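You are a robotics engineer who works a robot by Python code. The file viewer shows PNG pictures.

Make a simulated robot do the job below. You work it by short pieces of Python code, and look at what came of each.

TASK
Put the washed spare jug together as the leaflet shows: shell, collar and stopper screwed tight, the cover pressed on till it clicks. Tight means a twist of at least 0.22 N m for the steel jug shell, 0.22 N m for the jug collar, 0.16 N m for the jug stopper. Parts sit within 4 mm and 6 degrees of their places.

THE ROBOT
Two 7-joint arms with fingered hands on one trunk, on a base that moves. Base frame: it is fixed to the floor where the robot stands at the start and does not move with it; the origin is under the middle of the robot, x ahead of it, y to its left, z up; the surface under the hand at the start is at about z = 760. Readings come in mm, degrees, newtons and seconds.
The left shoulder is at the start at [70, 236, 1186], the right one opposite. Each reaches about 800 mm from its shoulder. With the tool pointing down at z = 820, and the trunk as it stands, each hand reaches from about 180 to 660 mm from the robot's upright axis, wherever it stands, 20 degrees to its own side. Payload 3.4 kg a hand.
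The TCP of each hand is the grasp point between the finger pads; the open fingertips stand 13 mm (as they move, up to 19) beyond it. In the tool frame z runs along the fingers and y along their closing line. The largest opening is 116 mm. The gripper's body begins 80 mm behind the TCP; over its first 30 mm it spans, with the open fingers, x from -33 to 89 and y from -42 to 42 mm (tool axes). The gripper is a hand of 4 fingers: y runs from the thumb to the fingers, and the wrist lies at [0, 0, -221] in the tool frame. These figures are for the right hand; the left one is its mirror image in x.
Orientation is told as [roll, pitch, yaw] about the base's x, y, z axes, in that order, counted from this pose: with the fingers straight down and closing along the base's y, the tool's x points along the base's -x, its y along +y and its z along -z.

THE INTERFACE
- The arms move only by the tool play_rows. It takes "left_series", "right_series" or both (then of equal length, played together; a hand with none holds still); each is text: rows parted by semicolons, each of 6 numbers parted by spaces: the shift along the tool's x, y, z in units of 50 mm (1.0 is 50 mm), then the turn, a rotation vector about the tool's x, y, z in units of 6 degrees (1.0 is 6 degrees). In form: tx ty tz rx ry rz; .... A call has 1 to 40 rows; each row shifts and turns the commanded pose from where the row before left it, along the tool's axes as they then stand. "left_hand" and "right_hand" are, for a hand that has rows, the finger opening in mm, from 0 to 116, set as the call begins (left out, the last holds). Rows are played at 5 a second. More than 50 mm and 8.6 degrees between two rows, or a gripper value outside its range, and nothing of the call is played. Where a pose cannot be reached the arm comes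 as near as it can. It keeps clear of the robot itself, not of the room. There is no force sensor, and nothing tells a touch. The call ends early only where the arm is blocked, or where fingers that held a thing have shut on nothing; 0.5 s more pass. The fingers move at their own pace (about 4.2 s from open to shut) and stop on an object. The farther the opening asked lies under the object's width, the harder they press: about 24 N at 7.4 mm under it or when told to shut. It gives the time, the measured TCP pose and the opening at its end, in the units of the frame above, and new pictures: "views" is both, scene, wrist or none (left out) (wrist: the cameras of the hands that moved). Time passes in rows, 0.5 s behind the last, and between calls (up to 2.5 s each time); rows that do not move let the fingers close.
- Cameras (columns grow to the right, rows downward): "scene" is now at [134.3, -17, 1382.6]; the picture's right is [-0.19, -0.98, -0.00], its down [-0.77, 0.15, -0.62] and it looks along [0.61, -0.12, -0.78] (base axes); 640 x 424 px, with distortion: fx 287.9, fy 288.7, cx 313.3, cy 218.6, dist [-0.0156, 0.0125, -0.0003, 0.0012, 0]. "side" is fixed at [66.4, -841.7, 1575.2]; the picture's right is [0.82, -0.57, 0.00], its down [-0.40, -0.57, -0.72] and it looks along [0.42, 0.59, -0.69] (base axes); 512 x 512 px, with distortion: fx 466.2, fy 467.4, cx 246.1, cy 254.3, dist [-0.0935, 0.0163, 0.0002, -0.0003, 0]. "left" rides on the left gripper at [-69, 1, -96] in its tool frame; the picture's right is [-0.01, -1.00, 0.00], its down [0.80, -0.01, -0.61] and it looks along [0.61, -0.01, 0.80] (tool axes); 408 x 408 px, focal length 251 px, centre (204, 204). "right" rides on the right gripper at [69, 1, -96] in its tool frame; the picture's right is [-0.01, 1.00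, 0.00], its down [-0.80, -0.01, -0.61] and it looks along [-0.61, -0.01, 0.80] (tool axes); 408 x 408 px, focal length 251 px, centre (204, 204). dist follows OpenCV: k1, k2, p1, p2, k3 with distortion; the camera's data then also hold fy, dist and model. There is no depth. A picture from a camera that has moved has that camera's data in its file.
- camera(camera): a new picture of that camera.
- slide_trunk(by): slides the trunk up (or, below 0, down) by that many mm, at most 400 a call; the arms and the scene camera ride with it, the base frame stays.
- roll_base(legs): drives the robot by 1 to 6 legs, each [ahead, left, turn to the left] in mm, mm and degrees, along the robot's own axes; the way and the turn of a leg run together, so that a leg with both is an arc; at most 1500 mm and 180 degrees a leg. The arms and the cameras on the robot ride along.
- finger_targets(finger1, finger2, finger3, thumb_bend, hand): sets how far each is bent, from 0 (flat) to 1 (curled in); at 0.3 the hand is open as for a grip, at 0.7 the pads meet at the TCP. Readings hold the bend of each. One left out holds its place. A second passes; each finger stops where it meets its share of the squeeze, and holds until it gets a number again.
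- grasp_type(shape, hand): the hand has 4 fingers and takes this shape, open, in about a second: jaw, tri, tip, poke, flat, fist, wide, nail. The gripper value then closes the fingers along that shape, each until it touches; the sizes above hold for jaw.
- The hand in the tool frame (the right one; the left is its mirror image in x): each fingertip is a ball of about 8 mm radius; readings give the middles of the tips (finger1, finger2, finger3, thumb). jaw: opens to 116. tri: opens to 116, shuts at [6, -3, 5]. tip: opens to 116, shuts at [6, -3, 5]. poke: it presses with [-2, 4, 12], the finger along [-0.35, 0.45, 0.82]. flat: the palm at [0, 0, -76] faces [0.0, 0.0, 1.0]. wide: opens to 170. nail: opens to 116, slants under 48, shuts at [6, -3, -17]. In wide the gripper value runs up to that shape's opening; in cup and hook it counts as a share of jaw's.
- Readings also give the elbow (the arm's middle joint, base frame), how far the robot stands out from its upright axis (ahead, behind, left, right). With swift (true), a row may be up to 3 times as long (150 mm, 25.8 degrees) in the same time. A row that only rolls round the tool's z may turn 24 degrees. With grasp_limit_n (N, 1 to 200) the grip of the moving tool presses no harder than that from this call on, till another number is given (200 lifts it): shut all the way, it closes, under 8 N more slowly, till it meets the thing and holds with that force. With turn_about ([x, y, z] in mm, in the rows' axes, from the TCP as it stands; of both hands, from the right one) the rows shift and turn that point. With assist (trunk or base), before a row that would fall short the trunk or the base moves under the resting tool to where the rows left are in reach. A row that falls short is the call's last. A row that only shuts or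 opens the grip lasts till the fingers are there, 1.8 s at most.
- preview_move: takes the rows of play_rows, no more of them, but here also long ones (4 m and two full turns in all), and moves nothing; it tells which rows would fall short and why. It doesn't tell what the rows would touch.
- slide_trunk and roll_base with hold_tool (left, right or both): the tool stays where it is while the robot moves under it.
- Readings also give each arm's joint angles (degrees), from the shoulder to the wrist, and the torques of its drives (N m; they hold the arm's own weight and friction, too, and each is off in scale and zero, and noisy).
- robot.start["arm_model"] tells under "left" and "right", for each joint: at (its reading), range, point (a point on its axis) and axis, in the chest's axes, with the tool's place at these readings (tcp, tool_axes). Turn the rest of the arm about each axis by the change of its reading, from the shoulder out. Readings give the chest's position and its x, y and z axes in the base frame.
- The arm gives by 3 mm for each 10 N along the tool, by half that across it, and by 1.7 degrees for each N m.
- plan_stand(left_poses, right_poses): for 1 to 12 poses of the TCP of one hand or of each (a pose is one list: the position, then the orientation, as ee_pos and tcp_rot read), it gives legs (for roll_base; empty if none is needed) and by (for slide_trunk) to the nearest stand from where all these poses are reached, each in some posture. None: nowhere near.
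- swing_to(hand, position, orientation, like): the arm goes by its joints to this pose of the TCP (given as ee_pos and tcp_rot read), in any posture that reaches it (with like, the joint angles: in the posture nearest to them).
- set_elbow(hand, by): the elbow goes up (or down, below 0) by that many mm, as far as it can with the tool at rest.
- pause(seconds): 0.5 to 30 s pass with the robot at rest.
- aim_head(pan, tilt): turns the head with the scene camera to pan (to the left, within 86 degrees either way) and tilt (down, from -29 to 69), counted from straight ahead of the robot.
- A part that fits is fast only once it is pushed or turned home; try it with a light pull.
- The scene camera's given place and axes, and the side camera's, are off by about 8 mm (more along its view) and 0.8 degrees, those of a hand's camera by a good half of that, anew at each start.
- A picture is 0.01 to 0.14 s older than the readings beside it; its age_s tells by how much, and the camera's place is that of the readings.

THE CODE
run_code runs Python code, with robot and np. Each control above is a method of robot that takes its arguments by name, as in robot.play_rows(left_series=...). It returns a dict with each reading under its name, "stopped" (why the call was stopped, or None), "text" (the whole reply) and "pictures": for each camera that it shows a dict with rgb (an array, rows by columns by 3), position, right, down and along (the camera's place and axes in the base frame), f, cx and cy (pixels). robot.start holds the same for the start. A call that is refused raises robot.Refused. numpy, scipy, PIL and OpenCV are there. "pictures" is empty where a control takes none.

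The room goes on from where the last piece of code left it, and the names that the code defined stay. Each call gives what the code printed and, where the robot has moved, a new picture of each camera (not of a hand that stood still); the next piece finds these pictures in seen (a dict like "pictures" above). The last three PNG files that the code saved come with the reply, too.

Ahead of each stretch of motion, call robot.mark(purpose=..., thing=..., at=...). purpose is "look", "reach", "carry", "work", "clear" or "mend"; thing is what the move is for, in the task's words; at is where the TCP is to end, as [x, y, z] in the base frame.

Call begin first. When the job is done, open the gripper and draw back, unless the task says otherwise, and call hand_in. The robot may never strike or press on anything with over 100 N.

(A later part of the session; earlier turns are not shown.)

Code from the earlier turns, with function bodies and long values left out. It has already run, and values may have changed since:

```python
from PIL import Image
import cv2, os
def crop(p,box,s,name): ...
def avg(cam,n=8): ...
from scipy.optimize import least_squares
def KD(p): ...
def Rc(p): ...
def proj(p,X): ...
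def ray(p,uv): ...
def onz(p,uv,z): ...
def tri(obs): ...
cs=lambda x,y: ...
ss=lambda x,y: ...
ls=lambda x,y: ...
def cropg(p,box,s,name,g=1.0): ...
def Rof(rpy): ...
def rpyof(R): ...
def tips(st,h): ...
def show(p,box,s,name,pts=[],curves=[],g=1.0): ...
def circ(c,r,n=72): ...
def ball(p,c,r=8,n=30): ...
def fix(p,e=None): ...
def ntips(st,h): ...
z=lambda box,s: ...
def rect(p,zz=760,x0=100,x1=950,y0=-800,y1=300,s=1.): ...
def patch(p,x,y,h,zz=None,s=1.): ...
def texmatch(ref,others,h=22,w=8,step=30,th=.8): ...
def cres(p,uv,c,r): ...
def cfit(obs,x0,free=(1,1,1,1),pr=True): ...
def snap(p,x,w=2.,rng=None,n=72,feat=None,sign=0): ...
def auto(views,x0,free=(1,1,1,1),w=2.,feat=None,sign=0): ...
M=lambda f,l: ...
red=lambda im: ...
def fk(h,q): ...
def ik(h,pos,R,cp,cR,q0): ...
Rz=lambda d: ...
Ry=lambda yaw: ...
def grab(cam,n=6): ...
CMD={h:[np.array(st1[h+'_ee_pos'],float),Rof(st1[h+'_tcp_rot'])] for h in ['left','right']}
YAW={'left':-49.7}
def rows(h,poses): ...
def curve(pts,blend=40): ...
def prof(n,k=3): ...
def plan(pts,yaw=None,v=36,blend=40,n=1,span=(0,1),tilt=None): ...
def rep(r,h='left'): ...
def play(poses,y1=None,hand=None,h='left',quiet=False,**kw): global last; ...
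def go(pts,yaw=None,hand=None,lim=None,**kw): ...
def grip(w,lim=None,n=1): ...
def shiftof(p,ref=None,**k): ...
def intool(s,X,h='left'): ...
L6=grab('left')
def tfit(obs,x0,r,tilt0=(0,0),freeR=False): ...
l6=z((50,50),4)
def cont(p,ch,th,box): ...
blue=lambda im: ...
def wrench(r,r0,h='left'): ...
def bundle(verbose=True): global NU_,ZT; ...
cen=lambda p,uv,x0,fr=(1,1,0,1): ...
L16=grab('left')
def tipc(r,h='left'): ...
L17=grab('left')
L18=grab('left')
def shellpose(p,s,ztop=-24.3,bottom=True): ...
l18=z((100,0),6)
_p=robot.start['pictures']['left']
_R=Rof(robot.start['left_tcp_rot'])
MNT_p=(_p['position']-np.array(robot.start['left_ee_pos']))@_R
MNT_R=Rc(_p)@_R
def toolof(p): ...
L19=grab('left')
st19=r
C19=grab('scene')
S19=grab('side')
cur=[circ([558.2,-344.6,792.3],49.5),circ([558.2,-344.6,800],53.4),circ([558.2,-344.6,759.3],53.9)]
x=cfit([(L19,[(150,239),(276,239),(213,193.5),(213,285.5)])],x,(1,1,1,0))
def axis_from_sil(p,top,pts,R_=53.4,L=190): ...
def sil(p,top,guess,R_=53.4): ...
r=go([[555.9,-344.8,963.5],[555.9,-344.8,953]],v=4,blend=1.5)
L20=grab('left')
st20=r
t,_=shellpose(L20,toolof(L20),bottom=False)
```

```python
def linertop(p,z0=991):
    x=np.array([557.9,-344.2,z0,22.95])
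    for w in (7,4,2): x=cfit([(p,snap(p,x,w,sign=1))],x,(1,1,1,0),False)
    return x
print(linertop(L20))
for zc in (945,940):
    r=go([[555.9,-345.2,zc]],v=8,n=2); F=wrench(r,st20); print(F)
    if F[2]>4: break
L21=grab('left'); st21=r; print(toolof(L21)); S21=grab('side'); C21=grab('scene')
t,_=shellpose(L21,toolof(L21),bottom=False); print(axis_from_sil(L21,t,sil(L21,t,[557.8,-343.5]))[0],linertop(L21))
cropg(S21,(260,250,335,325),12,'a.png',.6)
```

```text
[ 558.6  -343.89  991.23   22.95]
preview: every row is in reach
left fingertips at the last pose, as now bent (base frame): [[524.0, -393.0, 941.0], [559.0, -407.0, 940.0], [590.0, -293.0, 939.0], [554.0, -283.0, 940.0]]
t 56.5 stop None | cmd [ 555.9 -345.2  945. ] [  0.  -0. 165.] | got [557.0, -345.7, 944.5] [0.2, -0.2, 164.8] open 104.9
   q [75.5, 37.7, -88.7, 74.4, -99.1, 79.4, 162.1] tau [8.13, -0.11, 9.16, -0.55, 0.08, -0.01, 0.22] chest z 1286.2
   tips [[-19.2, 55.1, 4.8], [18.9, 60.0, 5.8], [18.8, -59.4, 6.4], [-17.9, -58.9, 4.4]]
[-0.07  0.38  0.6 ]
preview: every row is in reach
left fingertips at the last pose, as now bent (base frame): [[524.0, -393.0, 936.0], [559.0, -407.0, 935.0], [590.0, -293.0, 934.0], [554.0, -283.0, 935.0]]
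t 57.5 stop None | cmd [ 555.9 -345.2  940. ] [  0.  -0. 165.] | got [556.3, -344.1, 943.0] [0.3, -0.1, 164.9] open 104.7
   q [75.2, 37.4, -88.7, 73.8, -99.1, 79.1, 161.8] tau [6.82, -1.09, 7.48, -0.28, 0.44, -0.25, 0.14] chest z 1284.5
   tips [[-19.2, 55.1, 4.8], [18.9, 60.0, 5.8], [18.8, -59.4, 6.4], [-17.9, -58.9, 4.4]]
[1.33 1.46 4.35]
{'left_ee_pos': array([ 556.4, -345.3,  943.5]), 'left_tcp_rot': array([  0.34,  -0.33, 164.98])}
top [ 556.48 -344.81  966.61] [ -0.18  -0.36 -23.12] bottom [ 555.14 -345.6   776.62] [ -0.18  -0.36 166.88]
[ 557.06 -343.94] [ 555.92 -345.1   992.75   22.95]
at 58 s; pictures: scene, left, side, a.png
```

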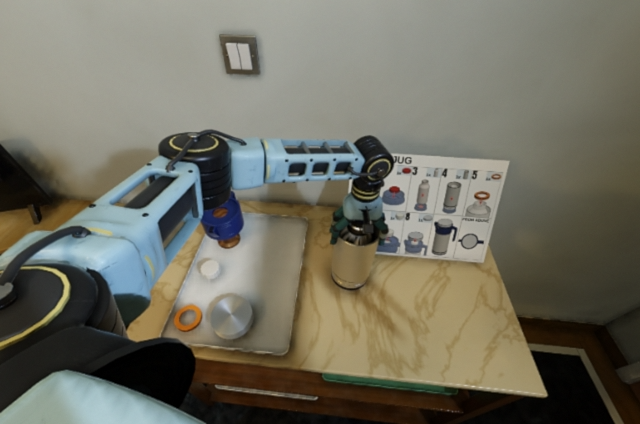

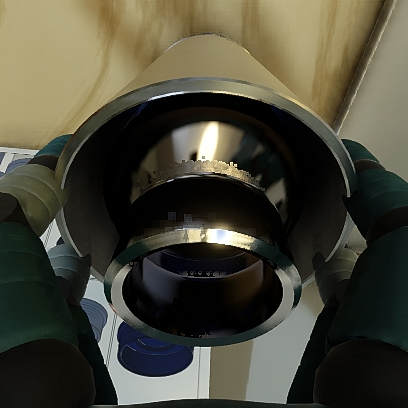

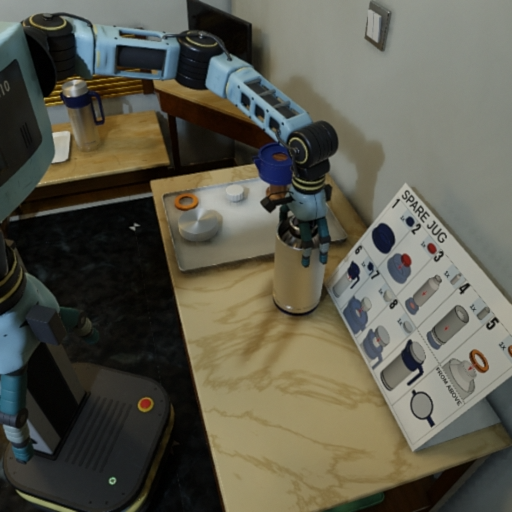

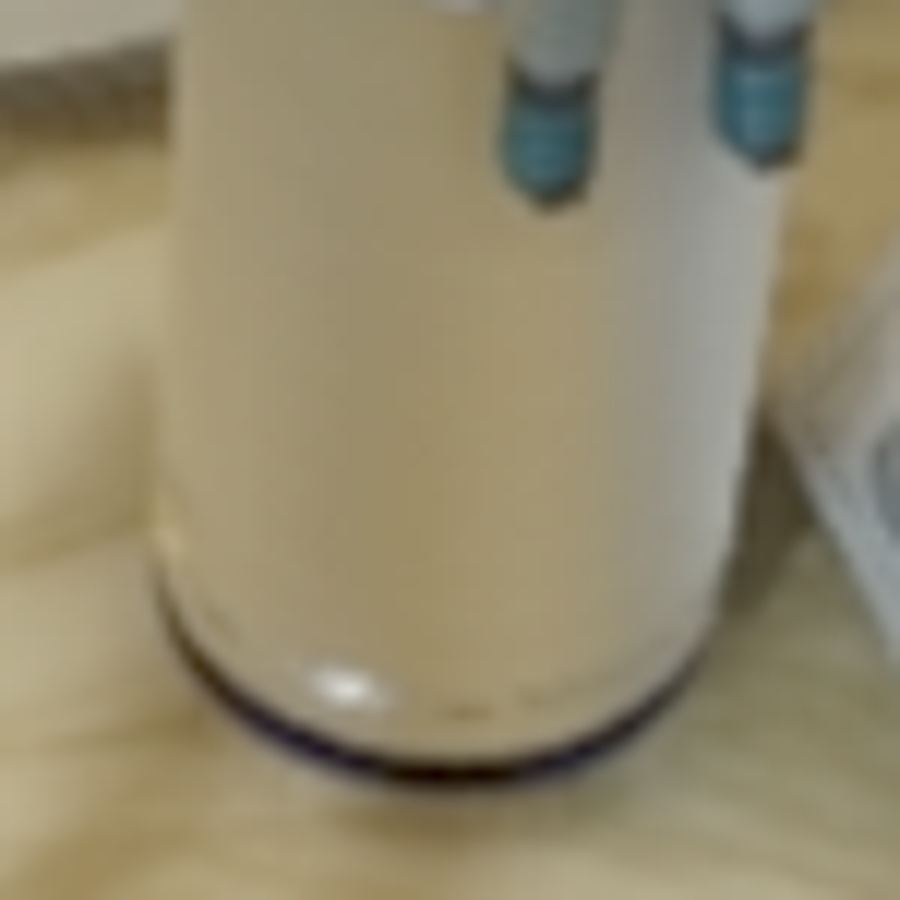

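```python
def turn(deg,dz,step=14,dxy=(0,0)):
    n=1
    while np.diff(np.r_[0,prof(n,2)]).max()*abs(deg)>step: n+=1
    p0=CMD['left'][0]; y0=YAW['left']; R0_=CMD['left'][1]
    poses=[(p0+np.r_[dxy,dz]*f,Rz(-deg*f)@R0_) for f in prof(n,2)]
    return play(poses,y0-deg,quiet=True)
def rimfit(p):
    s=toolof(p); R=Rof(s['left_tcp_rot']); yaw=s['left_tcp_rot'][2]; x=np.r_[np.array(s['left_ee_pos'])+R@[-.3,0,-24.3],50.]
    for w in (5,3,2): x=cfit([(p,snap(p,x,w,[(yaw-58,yaw-20),(yaw+20,yaw+58),(yaw+82,yaw+97),(yaw-97,yaw-82),(yaw+122,yaw+135),(yaw-135,yaw-122)],n=180,sign=1))],x,(1,1,1,0),False)
    return x
def state(tag):
    p=grab('left'); s=toolof(p); t=rimfit(p); l=linertop(p); print(tag,'tool',s['left_ee_pos'],s['left_tcp_rot'],'rim',t[:3],intool(s,t[:3]),'liner',l[:3],'diff',l[2]-t[2]); return p
state('start')
robot.mark(purpose='work',thing='steel jug shell',at=[557,-344.5,938])
try: r=turn(120,-2.5,dxy=(.5,0))
except robot.Refused as e: print(e); r=turn(120,-2.5,step=8.5,dxy=(.5,0))
print(wrench(r,st20)); L22=state('120')
```

```text
start tool [ 556.4 -345.3  943.5] [  0.34  -0.33 164.98] rim [ 556.49 -344.8   966.67] [ -0.17  -0.36 -23.18] liner [ 555.92 -345.09  992.76] diff 26.09078687626277
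t 60.1 stop None | cmd [ 556.4 -345.2  937.5] [-0.  0. 45.] | got [556.7, -346.3, 941.2] [0.3, -0.3, 45.0] open 105.6
   q [77.7, 36.7, -92.9, 73.0, -96.6, 77.7, 42.0] tau [5.5, -0.27, 6.05, -1.01, 0.25, 0.22, 0.14] chest z 1284.7
   tips [[-19.2, 55.1, 4.8], [18.9, 60.0, 5.8], [18.8, -59.4, 6.4], [-17.9, -58.9, 4.4]]
[ 0.53 -0.71  6.56]
120 tool [ 555.23 -345.81  941.63] [ 0.44 -0.3  44.9 ] rim [ 555.63 -345.58  965.36] [ -0.57   0.06 -23.72] liner [ 559.34 -342.56  992.73] diff 27.37253706910758
at 60 s; pictures: scene, left, side
```

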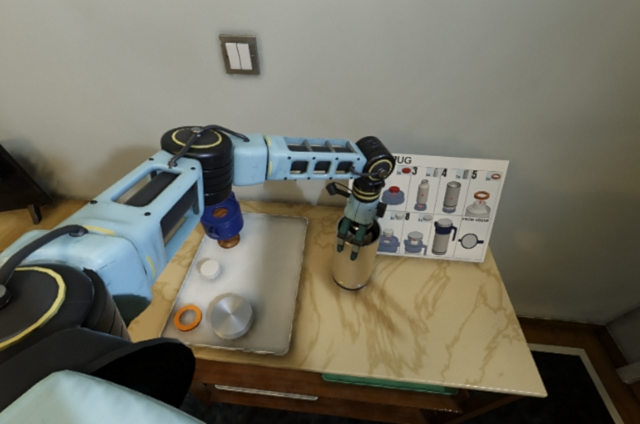

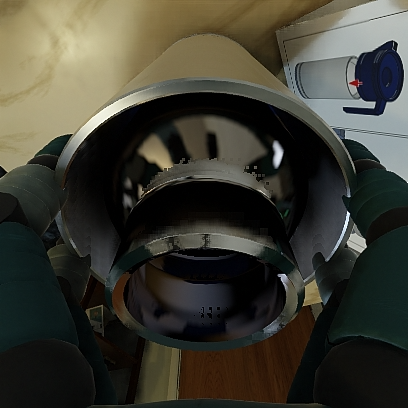

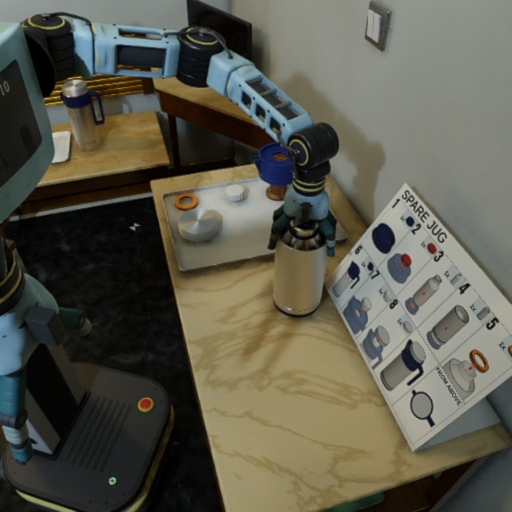

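```python
l=linertop(L22); t=rimfit(L22); show(fix(L22),(40,20,370,370),3.5,'a.png',[],[circ(l[:3],l[3]),circ(t[:3],t[3])],g=.5)
r=turn(120,-3.0,dxy=(.7,.7)); print(wrench(r,st20)); L23=state('240')
l=linertop(L23); t=rimfit(L23); show(fix(L23),(40,20,370,370),3.5,'b.png',[],[circ(l[:3],l[3]),circ(t[:3],t[3])],g=.5)
```

```text
t 62.8 stop None | cmd [ 557.1 -344.5  934.5] [ -0.  -0. -75.] | got [556.6, -347.0, 940.4] [0.4, -0.4, -75.0] open 105.6
   q [79.1, 36.8, -95.6, 73.4, -95.6, 75.5, -77.4] tau [5.05, 0.31, 4.63, -1.72, 0.18, 0.67, 0.15] chest z 1285.4
   tips [[-19.2, 55.1, 4.8], [18.9, 60.0, 5.8], [18.8, -59.4, 6.4], [-19.2, -59.1, 4.8]]
[ 0.02 -2.68  7.4 ]
240 tool [ 556.38 -346.6   939.71] [  0.52  -0.4  -74.94] rim [ 555.87 -346.88  962.92] [ -0.29  -0.35 -23.21] liner [ 558.88 -348.73  994.22] diff 31.30768813812449
at 63 s; pictures: scene, left, side, a.png, b.png
```

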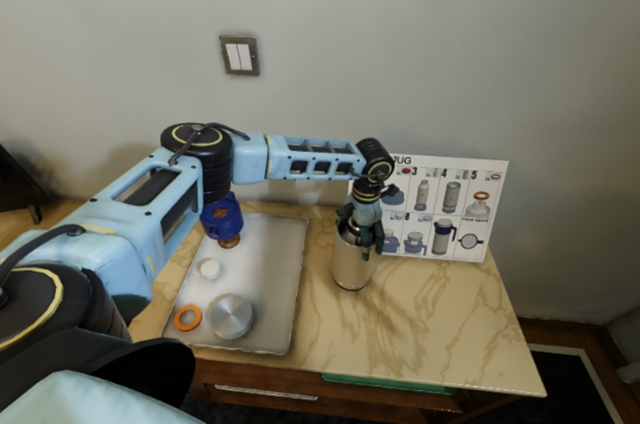

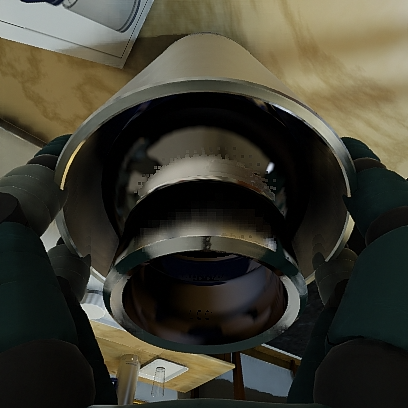

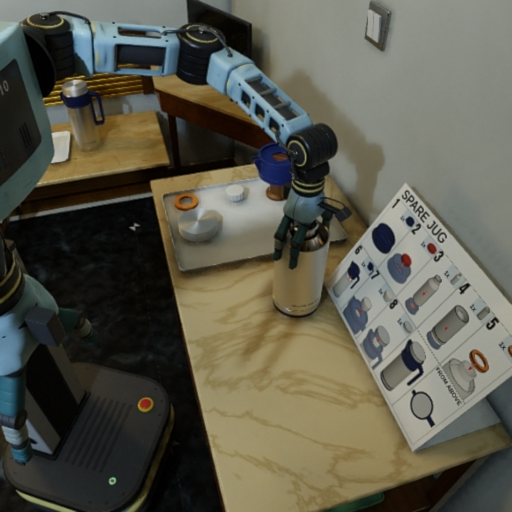

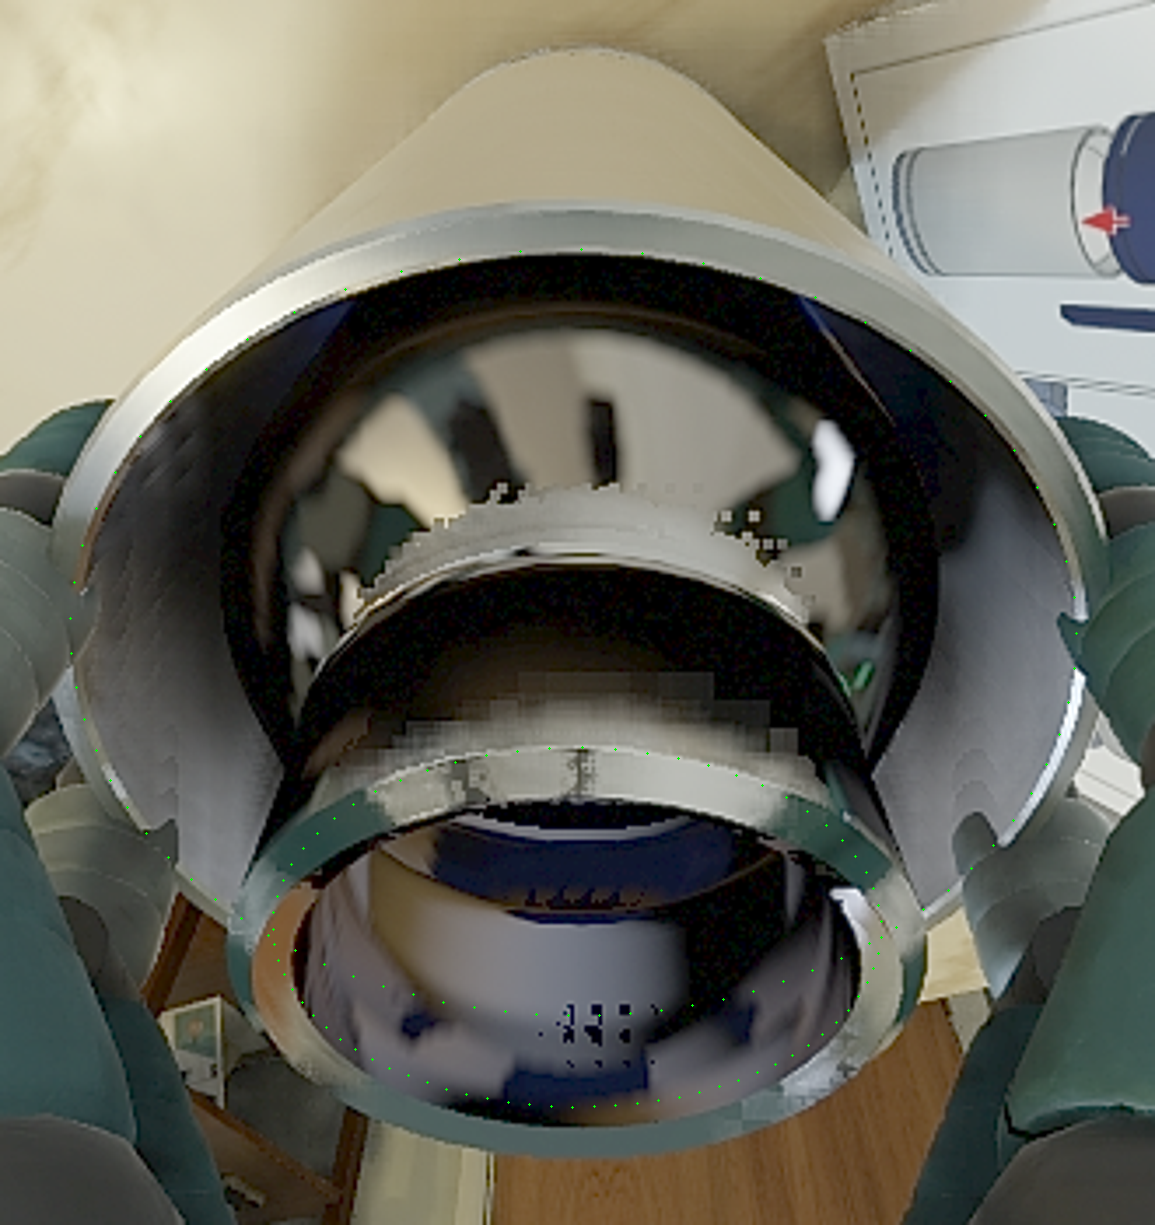

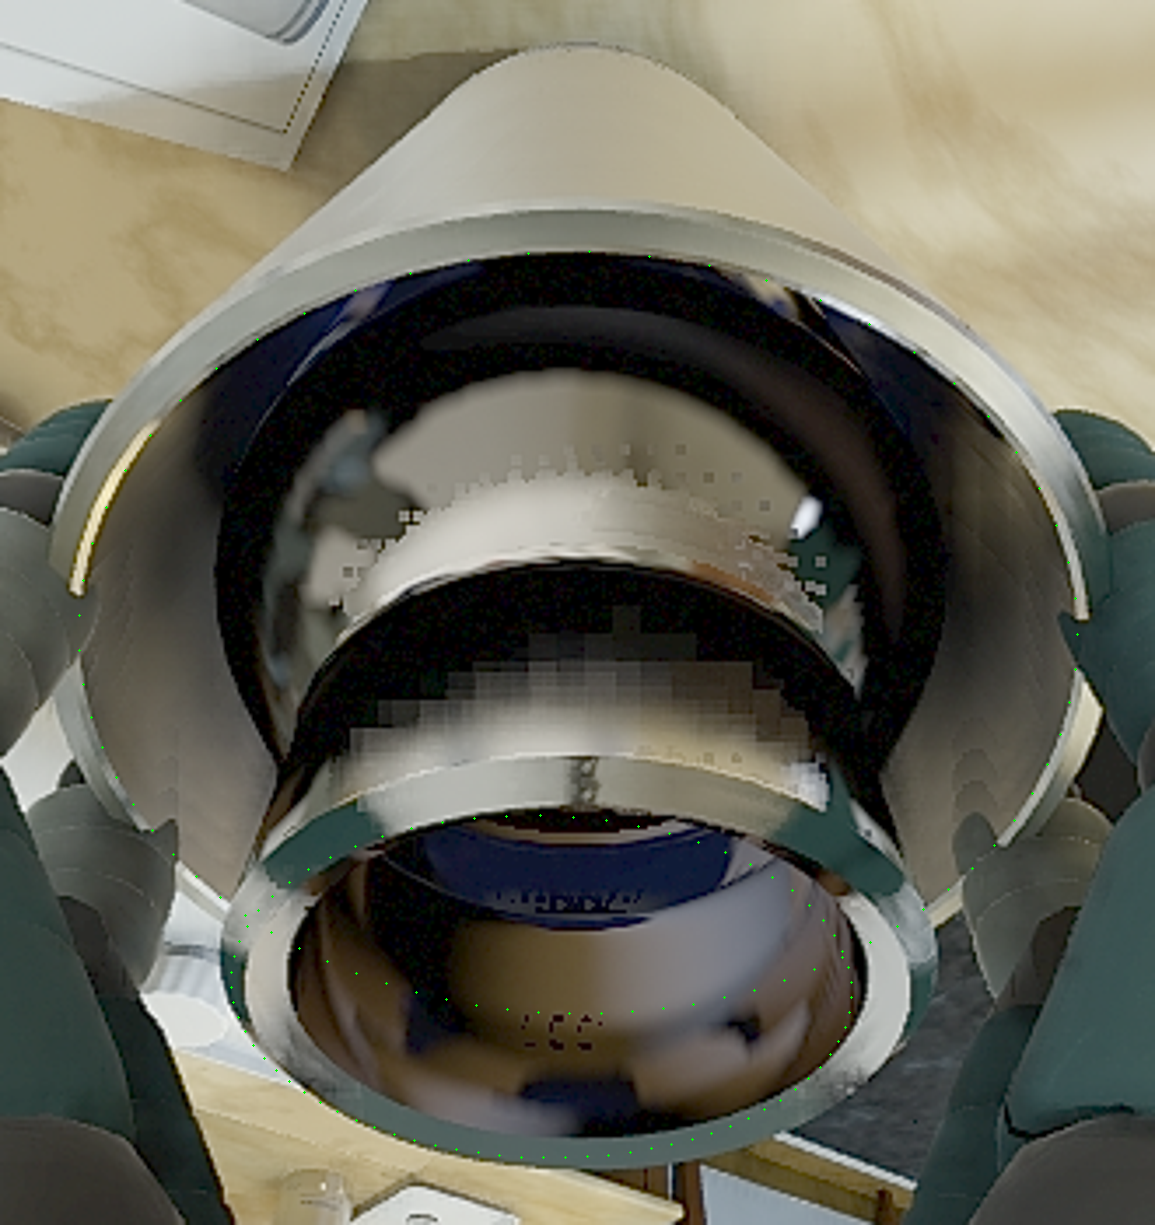

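```python
for d,dz in ((40,-2.5),(25,-.6),(24,-.4)):
    r=turn(d,dz,step=10); print(wrench(r,st20))
    if r['left_joint torques'][6]<0.02: break
L24=grab('left'); S24=grab('side')
cropg(L24,(40,20,370,370),3.5,'a.png',.5)
```

```text
t 64.5 stop None | cmd [ 557.1 -344.5  932. ] [   0.   -0. -115.] | got [556.3, -347.0, 939.3] [0.6, -0.2, -115.0] open 105.5
   q [79.1, 36.8, -95.9, 73.5, -95.4, 75.1, -117.5] tau [3.43, 0.08, 2.63, -0.77, 0.5, 1.04, 0.13] chest z 1285.4
   tips [[-19.2, 55.1, 4.8], [18.9, 60.0, 5.8], [18.8, -59.4, 6.4], [-19.2, -59.1, 4.8]]
[ 1.7  -4.3  10.03]
t 66.1 stop None | cmd [ 557.1 -344.5  931.4] [   0.   -0. -140.] | got [556.2, -346.8, 939.1] [0.5, -0.3, -139.9] open 105.7
   q [79.1, 37.0, -95.9, 73.4, -94.9, 74.9, -142.8] tau [3.52, 1.18, 2.39, -1.92, 0.04, 1.39, 0.11] chest z 1286.9
   tips [[-19.2, 55.1, 4.8], [18.9, 60.0, 5.8], [18.8, -59.4, 6.4], [-18.4, -58.1, 5.6]]
[-0.26 -5.84  9.73]
t 67.5 stop None | cmd [ 557.1 -344.5  931. ] [   0.   -0. -164.] | got [556.1, -346.7, 938.8] [0.6, -0.3, -163.9] open 105.7
   q [79.1, 36.9, -96.0, 73.0, -94.6, 74.8, -166.9] tau [4.07, 0.53, 2.65, -2.41, -0.46, 0.88, 0.16] chest z 1286.9
   tips [[-19.2, 55.1, 4.8], [18.9, 60.0, 5.8], [18.8, -59.4, 6.4], [-18.4, -58.1, 5.6]]
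[-2.25 -3.36 10.93]
at 68 s; pictures: scene, left, side, a.png
```

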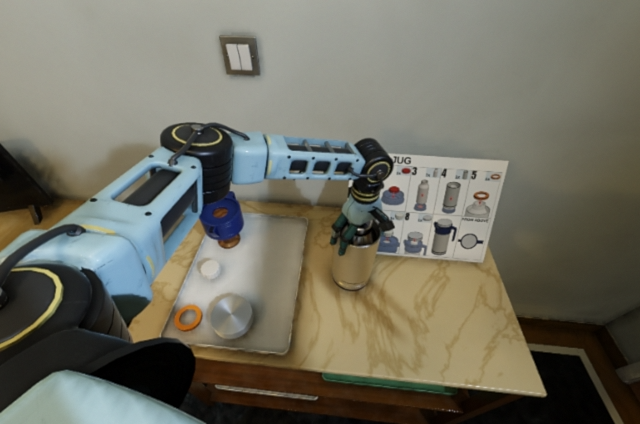

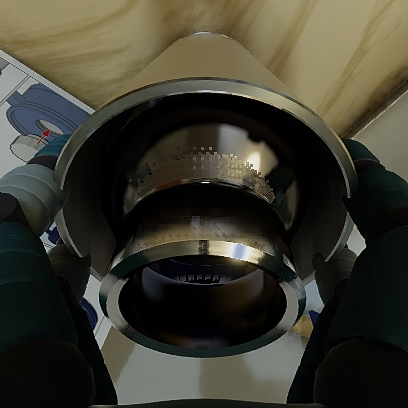

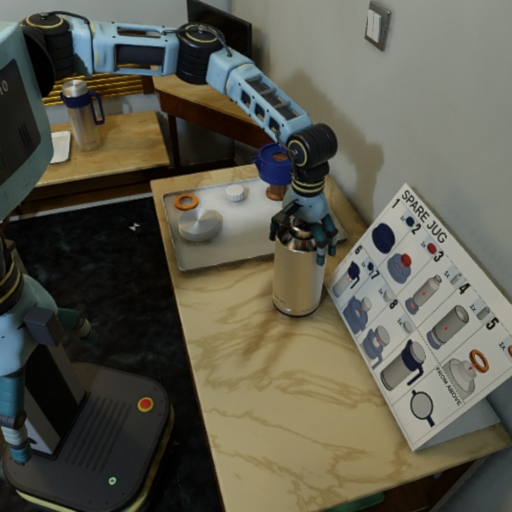

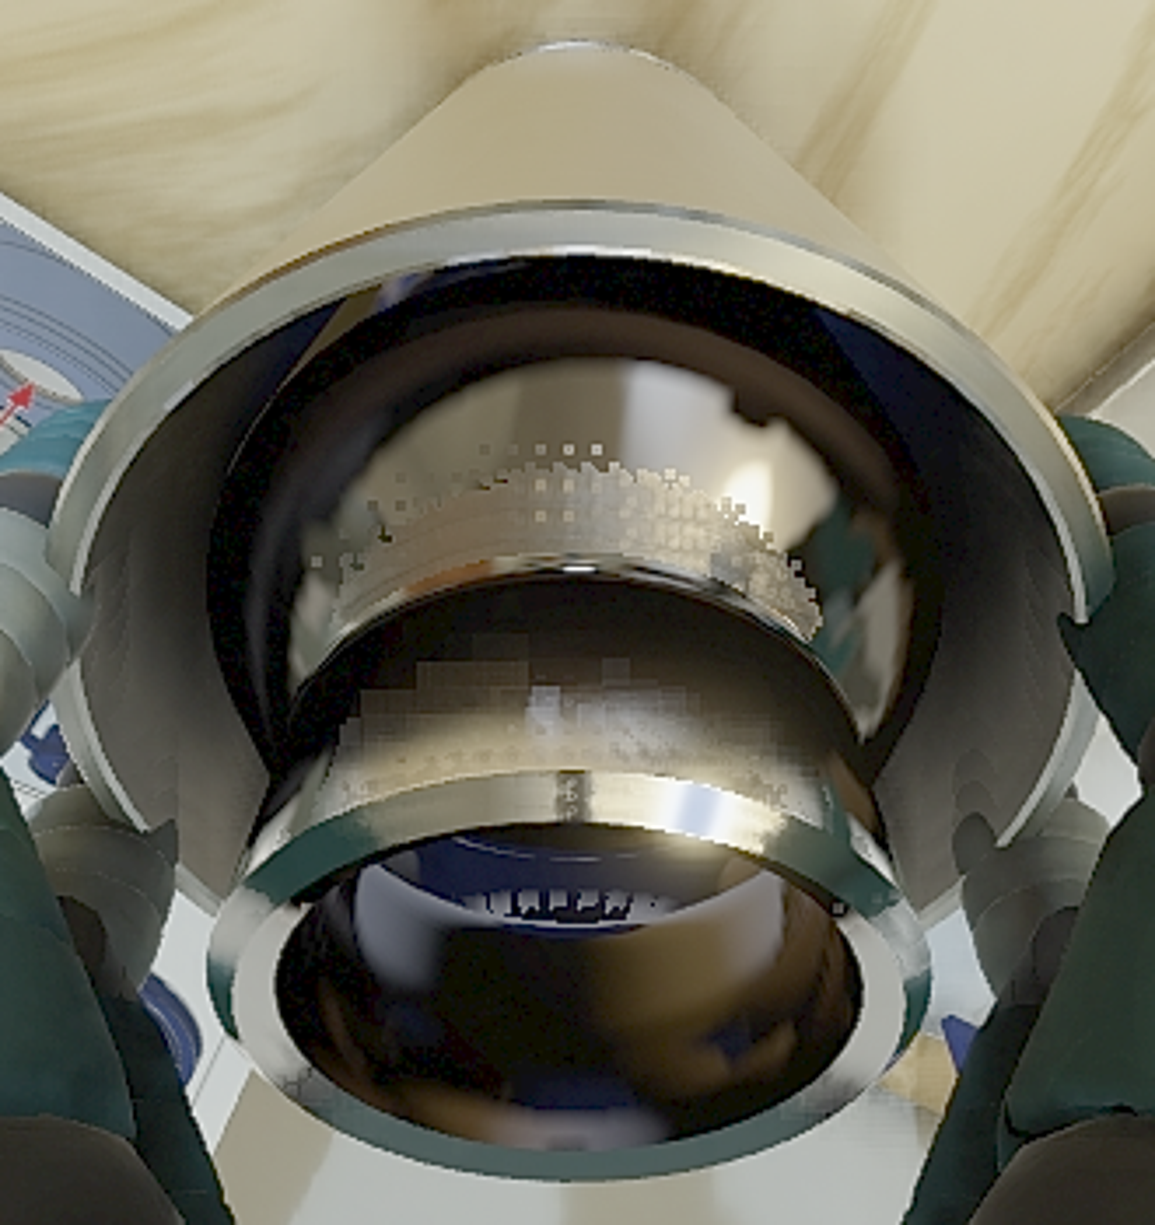

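```python
q=fix(L6)
for y,R_ in ((8,53.5),(63,49.5),(88,49.5)): print(y,cfit([(L6,[l6(612,y)])],[558.17,-345.23,770,R_],(0,0,1,0),False))
p0=CMD['left'][0].copy(); R0_=CMD['left'][1]
poses=[(np.array([556.8,-345.2,935.]),R0_),(np.array([556.4,-345.8,938.]),R0_),(np.array([556.4,-345.8,939.]),R0_),(np.array([556.4,-345.8,942.]),R0_),(np.array([556.4,-345.8,948.]),R0_)]
poses+=[(np.array([556.4,-345.8,951.]),Rz(329*f)@R0_) for f in prof(16,2)]
r=play(poses,165,116,quiet=True)
L25=grab('left'); st25=r; s=toolof(L25)
x=auto([(L25,[(110,220),(245,285),(45,85)])],[557,-345,962.5,50],(1,1,1,0),sign=1,w=5); print(s,intool(s,x[:3]))
show(fix(L25),(40,20,370,370),3.5,'a.png',[],[circ(x[:3],x[3])],g=.5)
```

```text
8 [ 558.17 -345.23  761.93   53.5 ]
63 [ 558.17 -345.23  767.6    49.5 ]
88 [ 558.17 -345.23  780.4    49.5 ]
Traceback (most recent call last):
  File "code47", line 7, in <module>
    r=play(poses,165,116,quiet=True)
  File "code13", line 44, in play
    r=robot.play_rows(**a,**kw); CMD[h]=new
Refused: row 6 steps farther than a row can; nothing moved
at 68 s; pictures: scene, side
```

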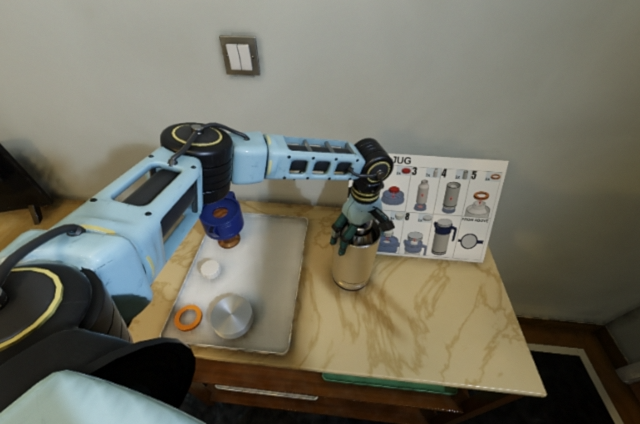

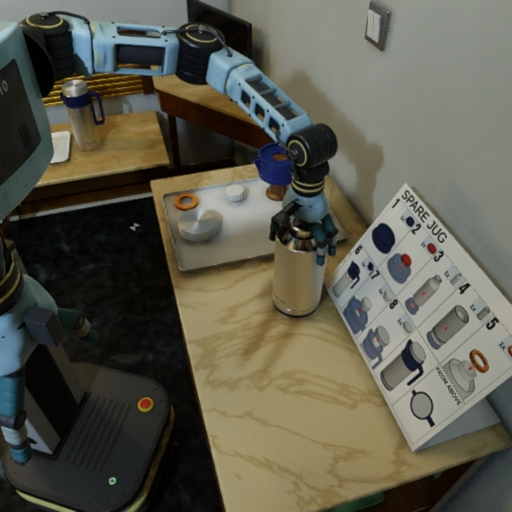

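```python
poses=[(np.array([556.8,-345.2,935.]),R0_)]+[(np.array([556.4,-345.8,zz]),R0_) for zz in (938.,939.,941.,946.,951.)]
poses+=[(np.array([556.4,-345.8,951.]),Rz(329*f)@R0_) for f in prof(16,2)]
r=play(poses,165,116,quiet=True)
L25=grab('left'); st25=r; s=toolof(L25)
x=auto([(L25,[(110,220),(245,285),(45,85)])],[557,-345,962.5,50],(1,1,1,0),sign=1,w=5); print(s,intool(s,x[:3]))
show(fix(L25),(40,20,370,370),3.5,'a.png',[],[circ(x[:3],x[3])],g=.5)
```

```text
t 72.6 stop None | cmd [ 556.4 -345.8  951. ] [  0.  -0. 165.] | got [557.0, -346.6, 952.4] [-0.1, 0.2, 165.2] open 113.7
   q [76.9, 37.4, -89.7, 74.2, -98.2, 79.7, 162.4] tau [7.17, 0.52, 7.54, -0.98, -0.05, 0.4, 0.22] chest z 1285.1
   tips [[-18.6, 60.7, 5.8], [17.9, 62.2, 6.9], [18.0, -62.0, 5.7], [-18.6, -64.3, 5.1]]
[ 556.71 -345.83  965.33   50.  ] rms 0.3 n 41
{'left_ee_pos': array([ 557.59, -345.93,  952.13]), 'left_tcp_rot': array([ -0.01,   0.03, 165.21])} [ -0.87   0.13 -13.2 ]
at 73 s; pictures: scene, left, side, a.png
```

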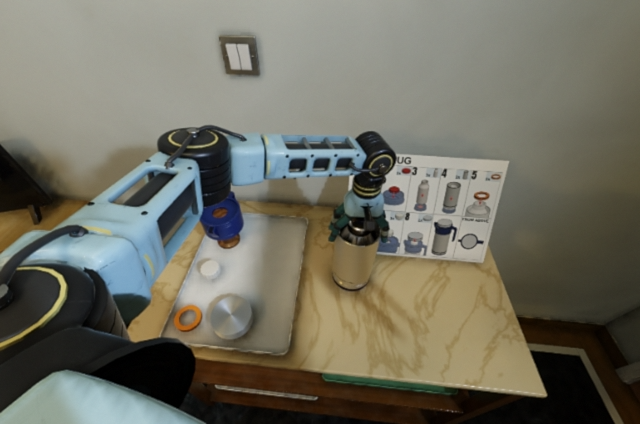

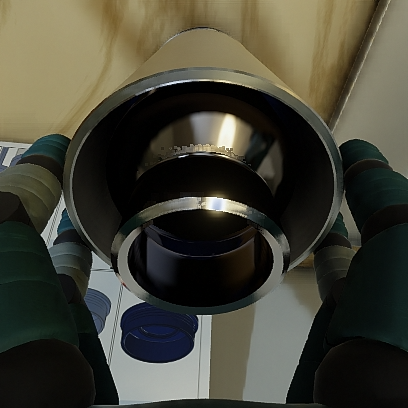

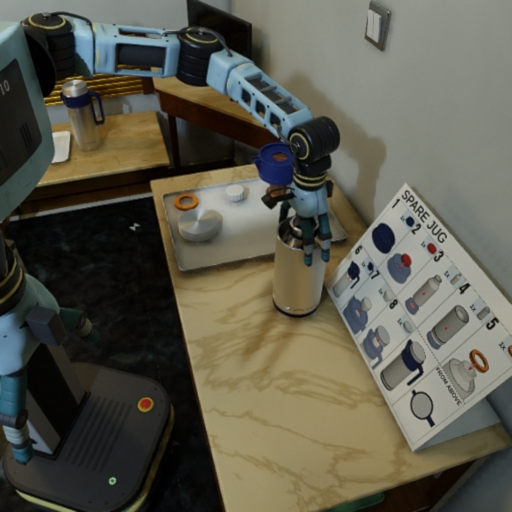

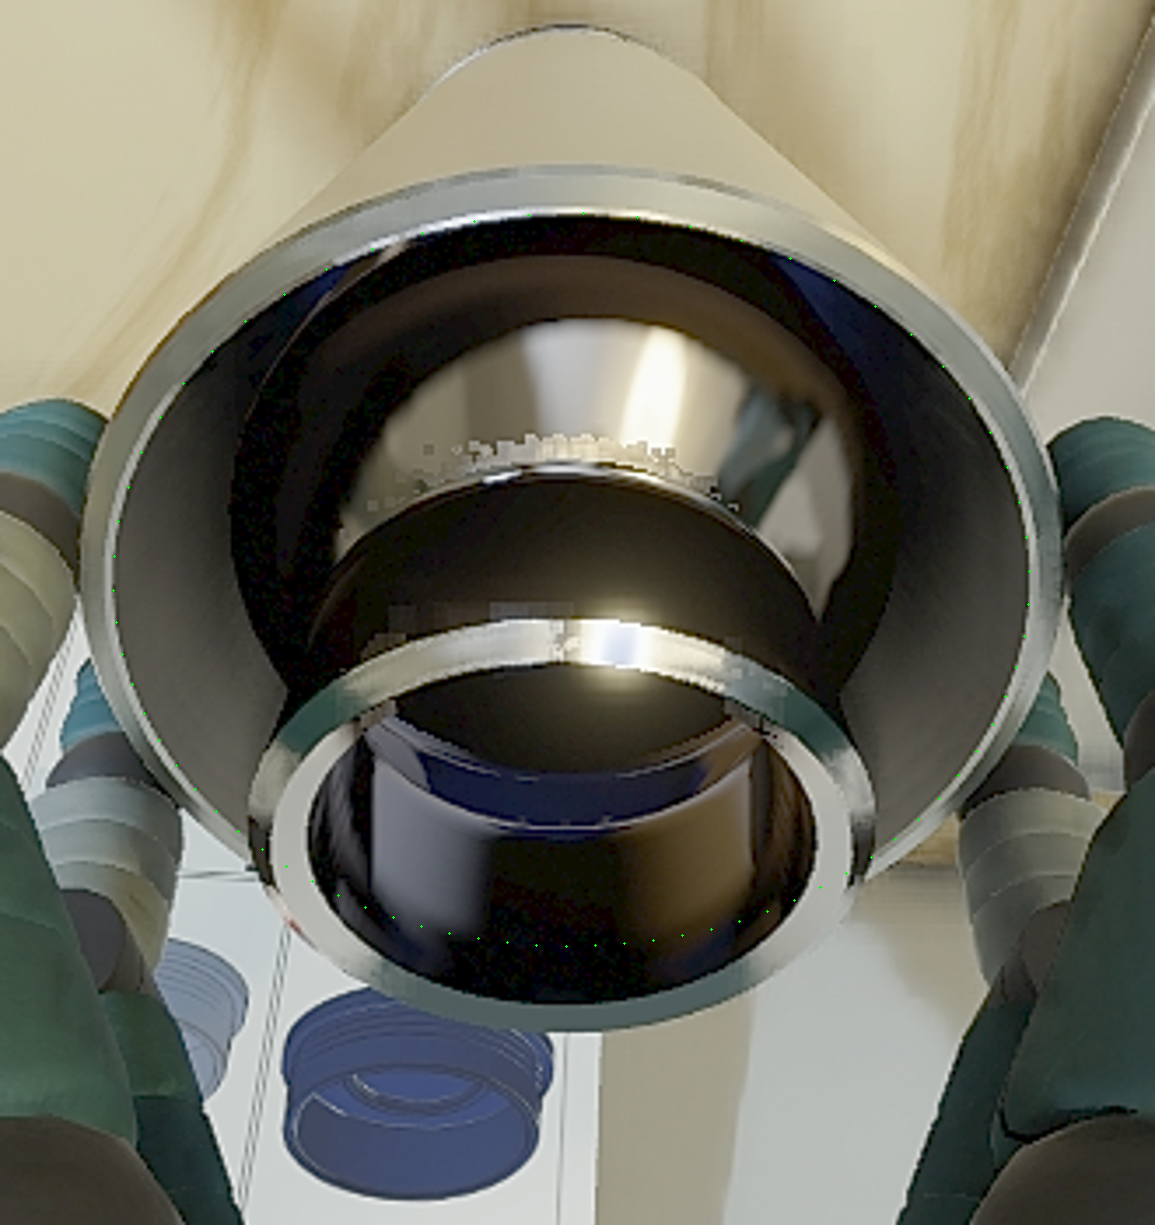

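```python
lz=z((40,20),3.5)
def lin(p,pts): return cfit([(p,M(lz,pts))],[557,-345,991,22.95],(1,1,1,0),False)
print(lin(L25,[(307,845),(818,845),(565,1002),(565,665)]))
print(lin(L24,[(275,985),(863,985),(572,1149),(572,824)]),rimfit(L24))
print(lin(L23,[(289,975),(868,975),(580,1137),(580,809)]),rimfit(L23))
print(lin(L22,[(293,965),(861,965),(578,1127),(578,799)]),rimfit(L22))
print(linertop(L21),rimfit(L21))
S25=grab('side');C25=grab('scene')
def strip(ps,box,s,name,g=.6):
    Image.fromarray(np.hstack([cv2.resize((255*(p['rgb'][box[1]:box[3],box[0]:box[2]]/255.)**g).astype(np.uint8),None,fx=s,fy=s,interpolation=cv2.INTER_CUBIC) for p in ps])).save(name)
strip([S21,S24,S25],(262,190,342,325),7,'a.png'); cropg(C25,(320,170,400,300),9,'b.png',.6); cropg(L25,(0,0,408,408),3,'c.png',.5)
print(st25['text'])
```

```text
[ 555.44 -346.34  990.66   22.95]
[ 556.37 -346.91  991.31   22.95] [ 555.93 -346.72  962.19   50.  ]
[ 555.46 -346.52  990.93   22.95] [ 555.87 -346.88  962.92   50.  ]
[ 555.25 -346.75  991.59   22.95] [ 555.63 -345.58  965.36   50.  ]
[ 555.92 -345.1   992.75   22.95] [ 556.5  -344.81  966.67   50.  ]
time_s: 72.6
left_ee_pos: [557.0, -346.6, 952.4]
left_tcp_rot: [-0.1, 0.2, 165.2]
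left_opening: 113.7
left_shape: jaw
left_bend: [0.33, 0.32, 0.32, 0.31]
left_fingertips: [[-18.6, 60.7, 5.8], [17.9, 62.2, 6.9], [18.0, -62.0, 5.7], [-18.6, -64.3, 5.1]]
left_joint angles: [76.9, 37.4, -89.7, 74.2, -98.2, 79.7, 162.4]
left_joint torques: [7.17, 0.52, 7.54, -0.98, -0.05, 0.4, 0.22]
left_elbow: [512.2, -50.0, 1232.6]
right_ee_pos: [33.4, -539.3, 1177.5]
right_tcp_rot: [0.2, 0.1, -50.0]
right_opening: 115.8
right_shape: jaw
right_bend: [0.3, 0.3, 0.3, 0.3]
right_fingertips: [[18.5, 66.3, 4.9], [-18.5, 66.0, 4.9], [-19.7, -66.0, 5.3], [19.4, -66.2, 4.6]]
right_joint angles: [-7.6, 115.4, 21.6, 124.4, 117.9, -85.9, -50.0]
right_joint torques: [6.72, 6.05, 4.69, -2.21, 0.0, -0.06, 0.05]
right_elbow: [-261.1, -458.9, 1405.6]
left joints allow a turn about the tool's z of: [330.0, -10.0]
trunk travel left (down, up): [-792.0, 148.0]
robot x, y, heading: [30.4, -61.3, -49.7]
stands out: [618.0, 263.0, 443.0, 556.0]
chest position: [31.5, -67.0, 1285.1]
chest axes: [[0.6457, -0.7636, -0.0025], [0.7636, 0.6457, 0.0007], [0.0011, -0.0024, 1.0]]
head pan, tilt: [34.1, 47.9]
at 73 s; pictures: a.png, b.png, c.png
```

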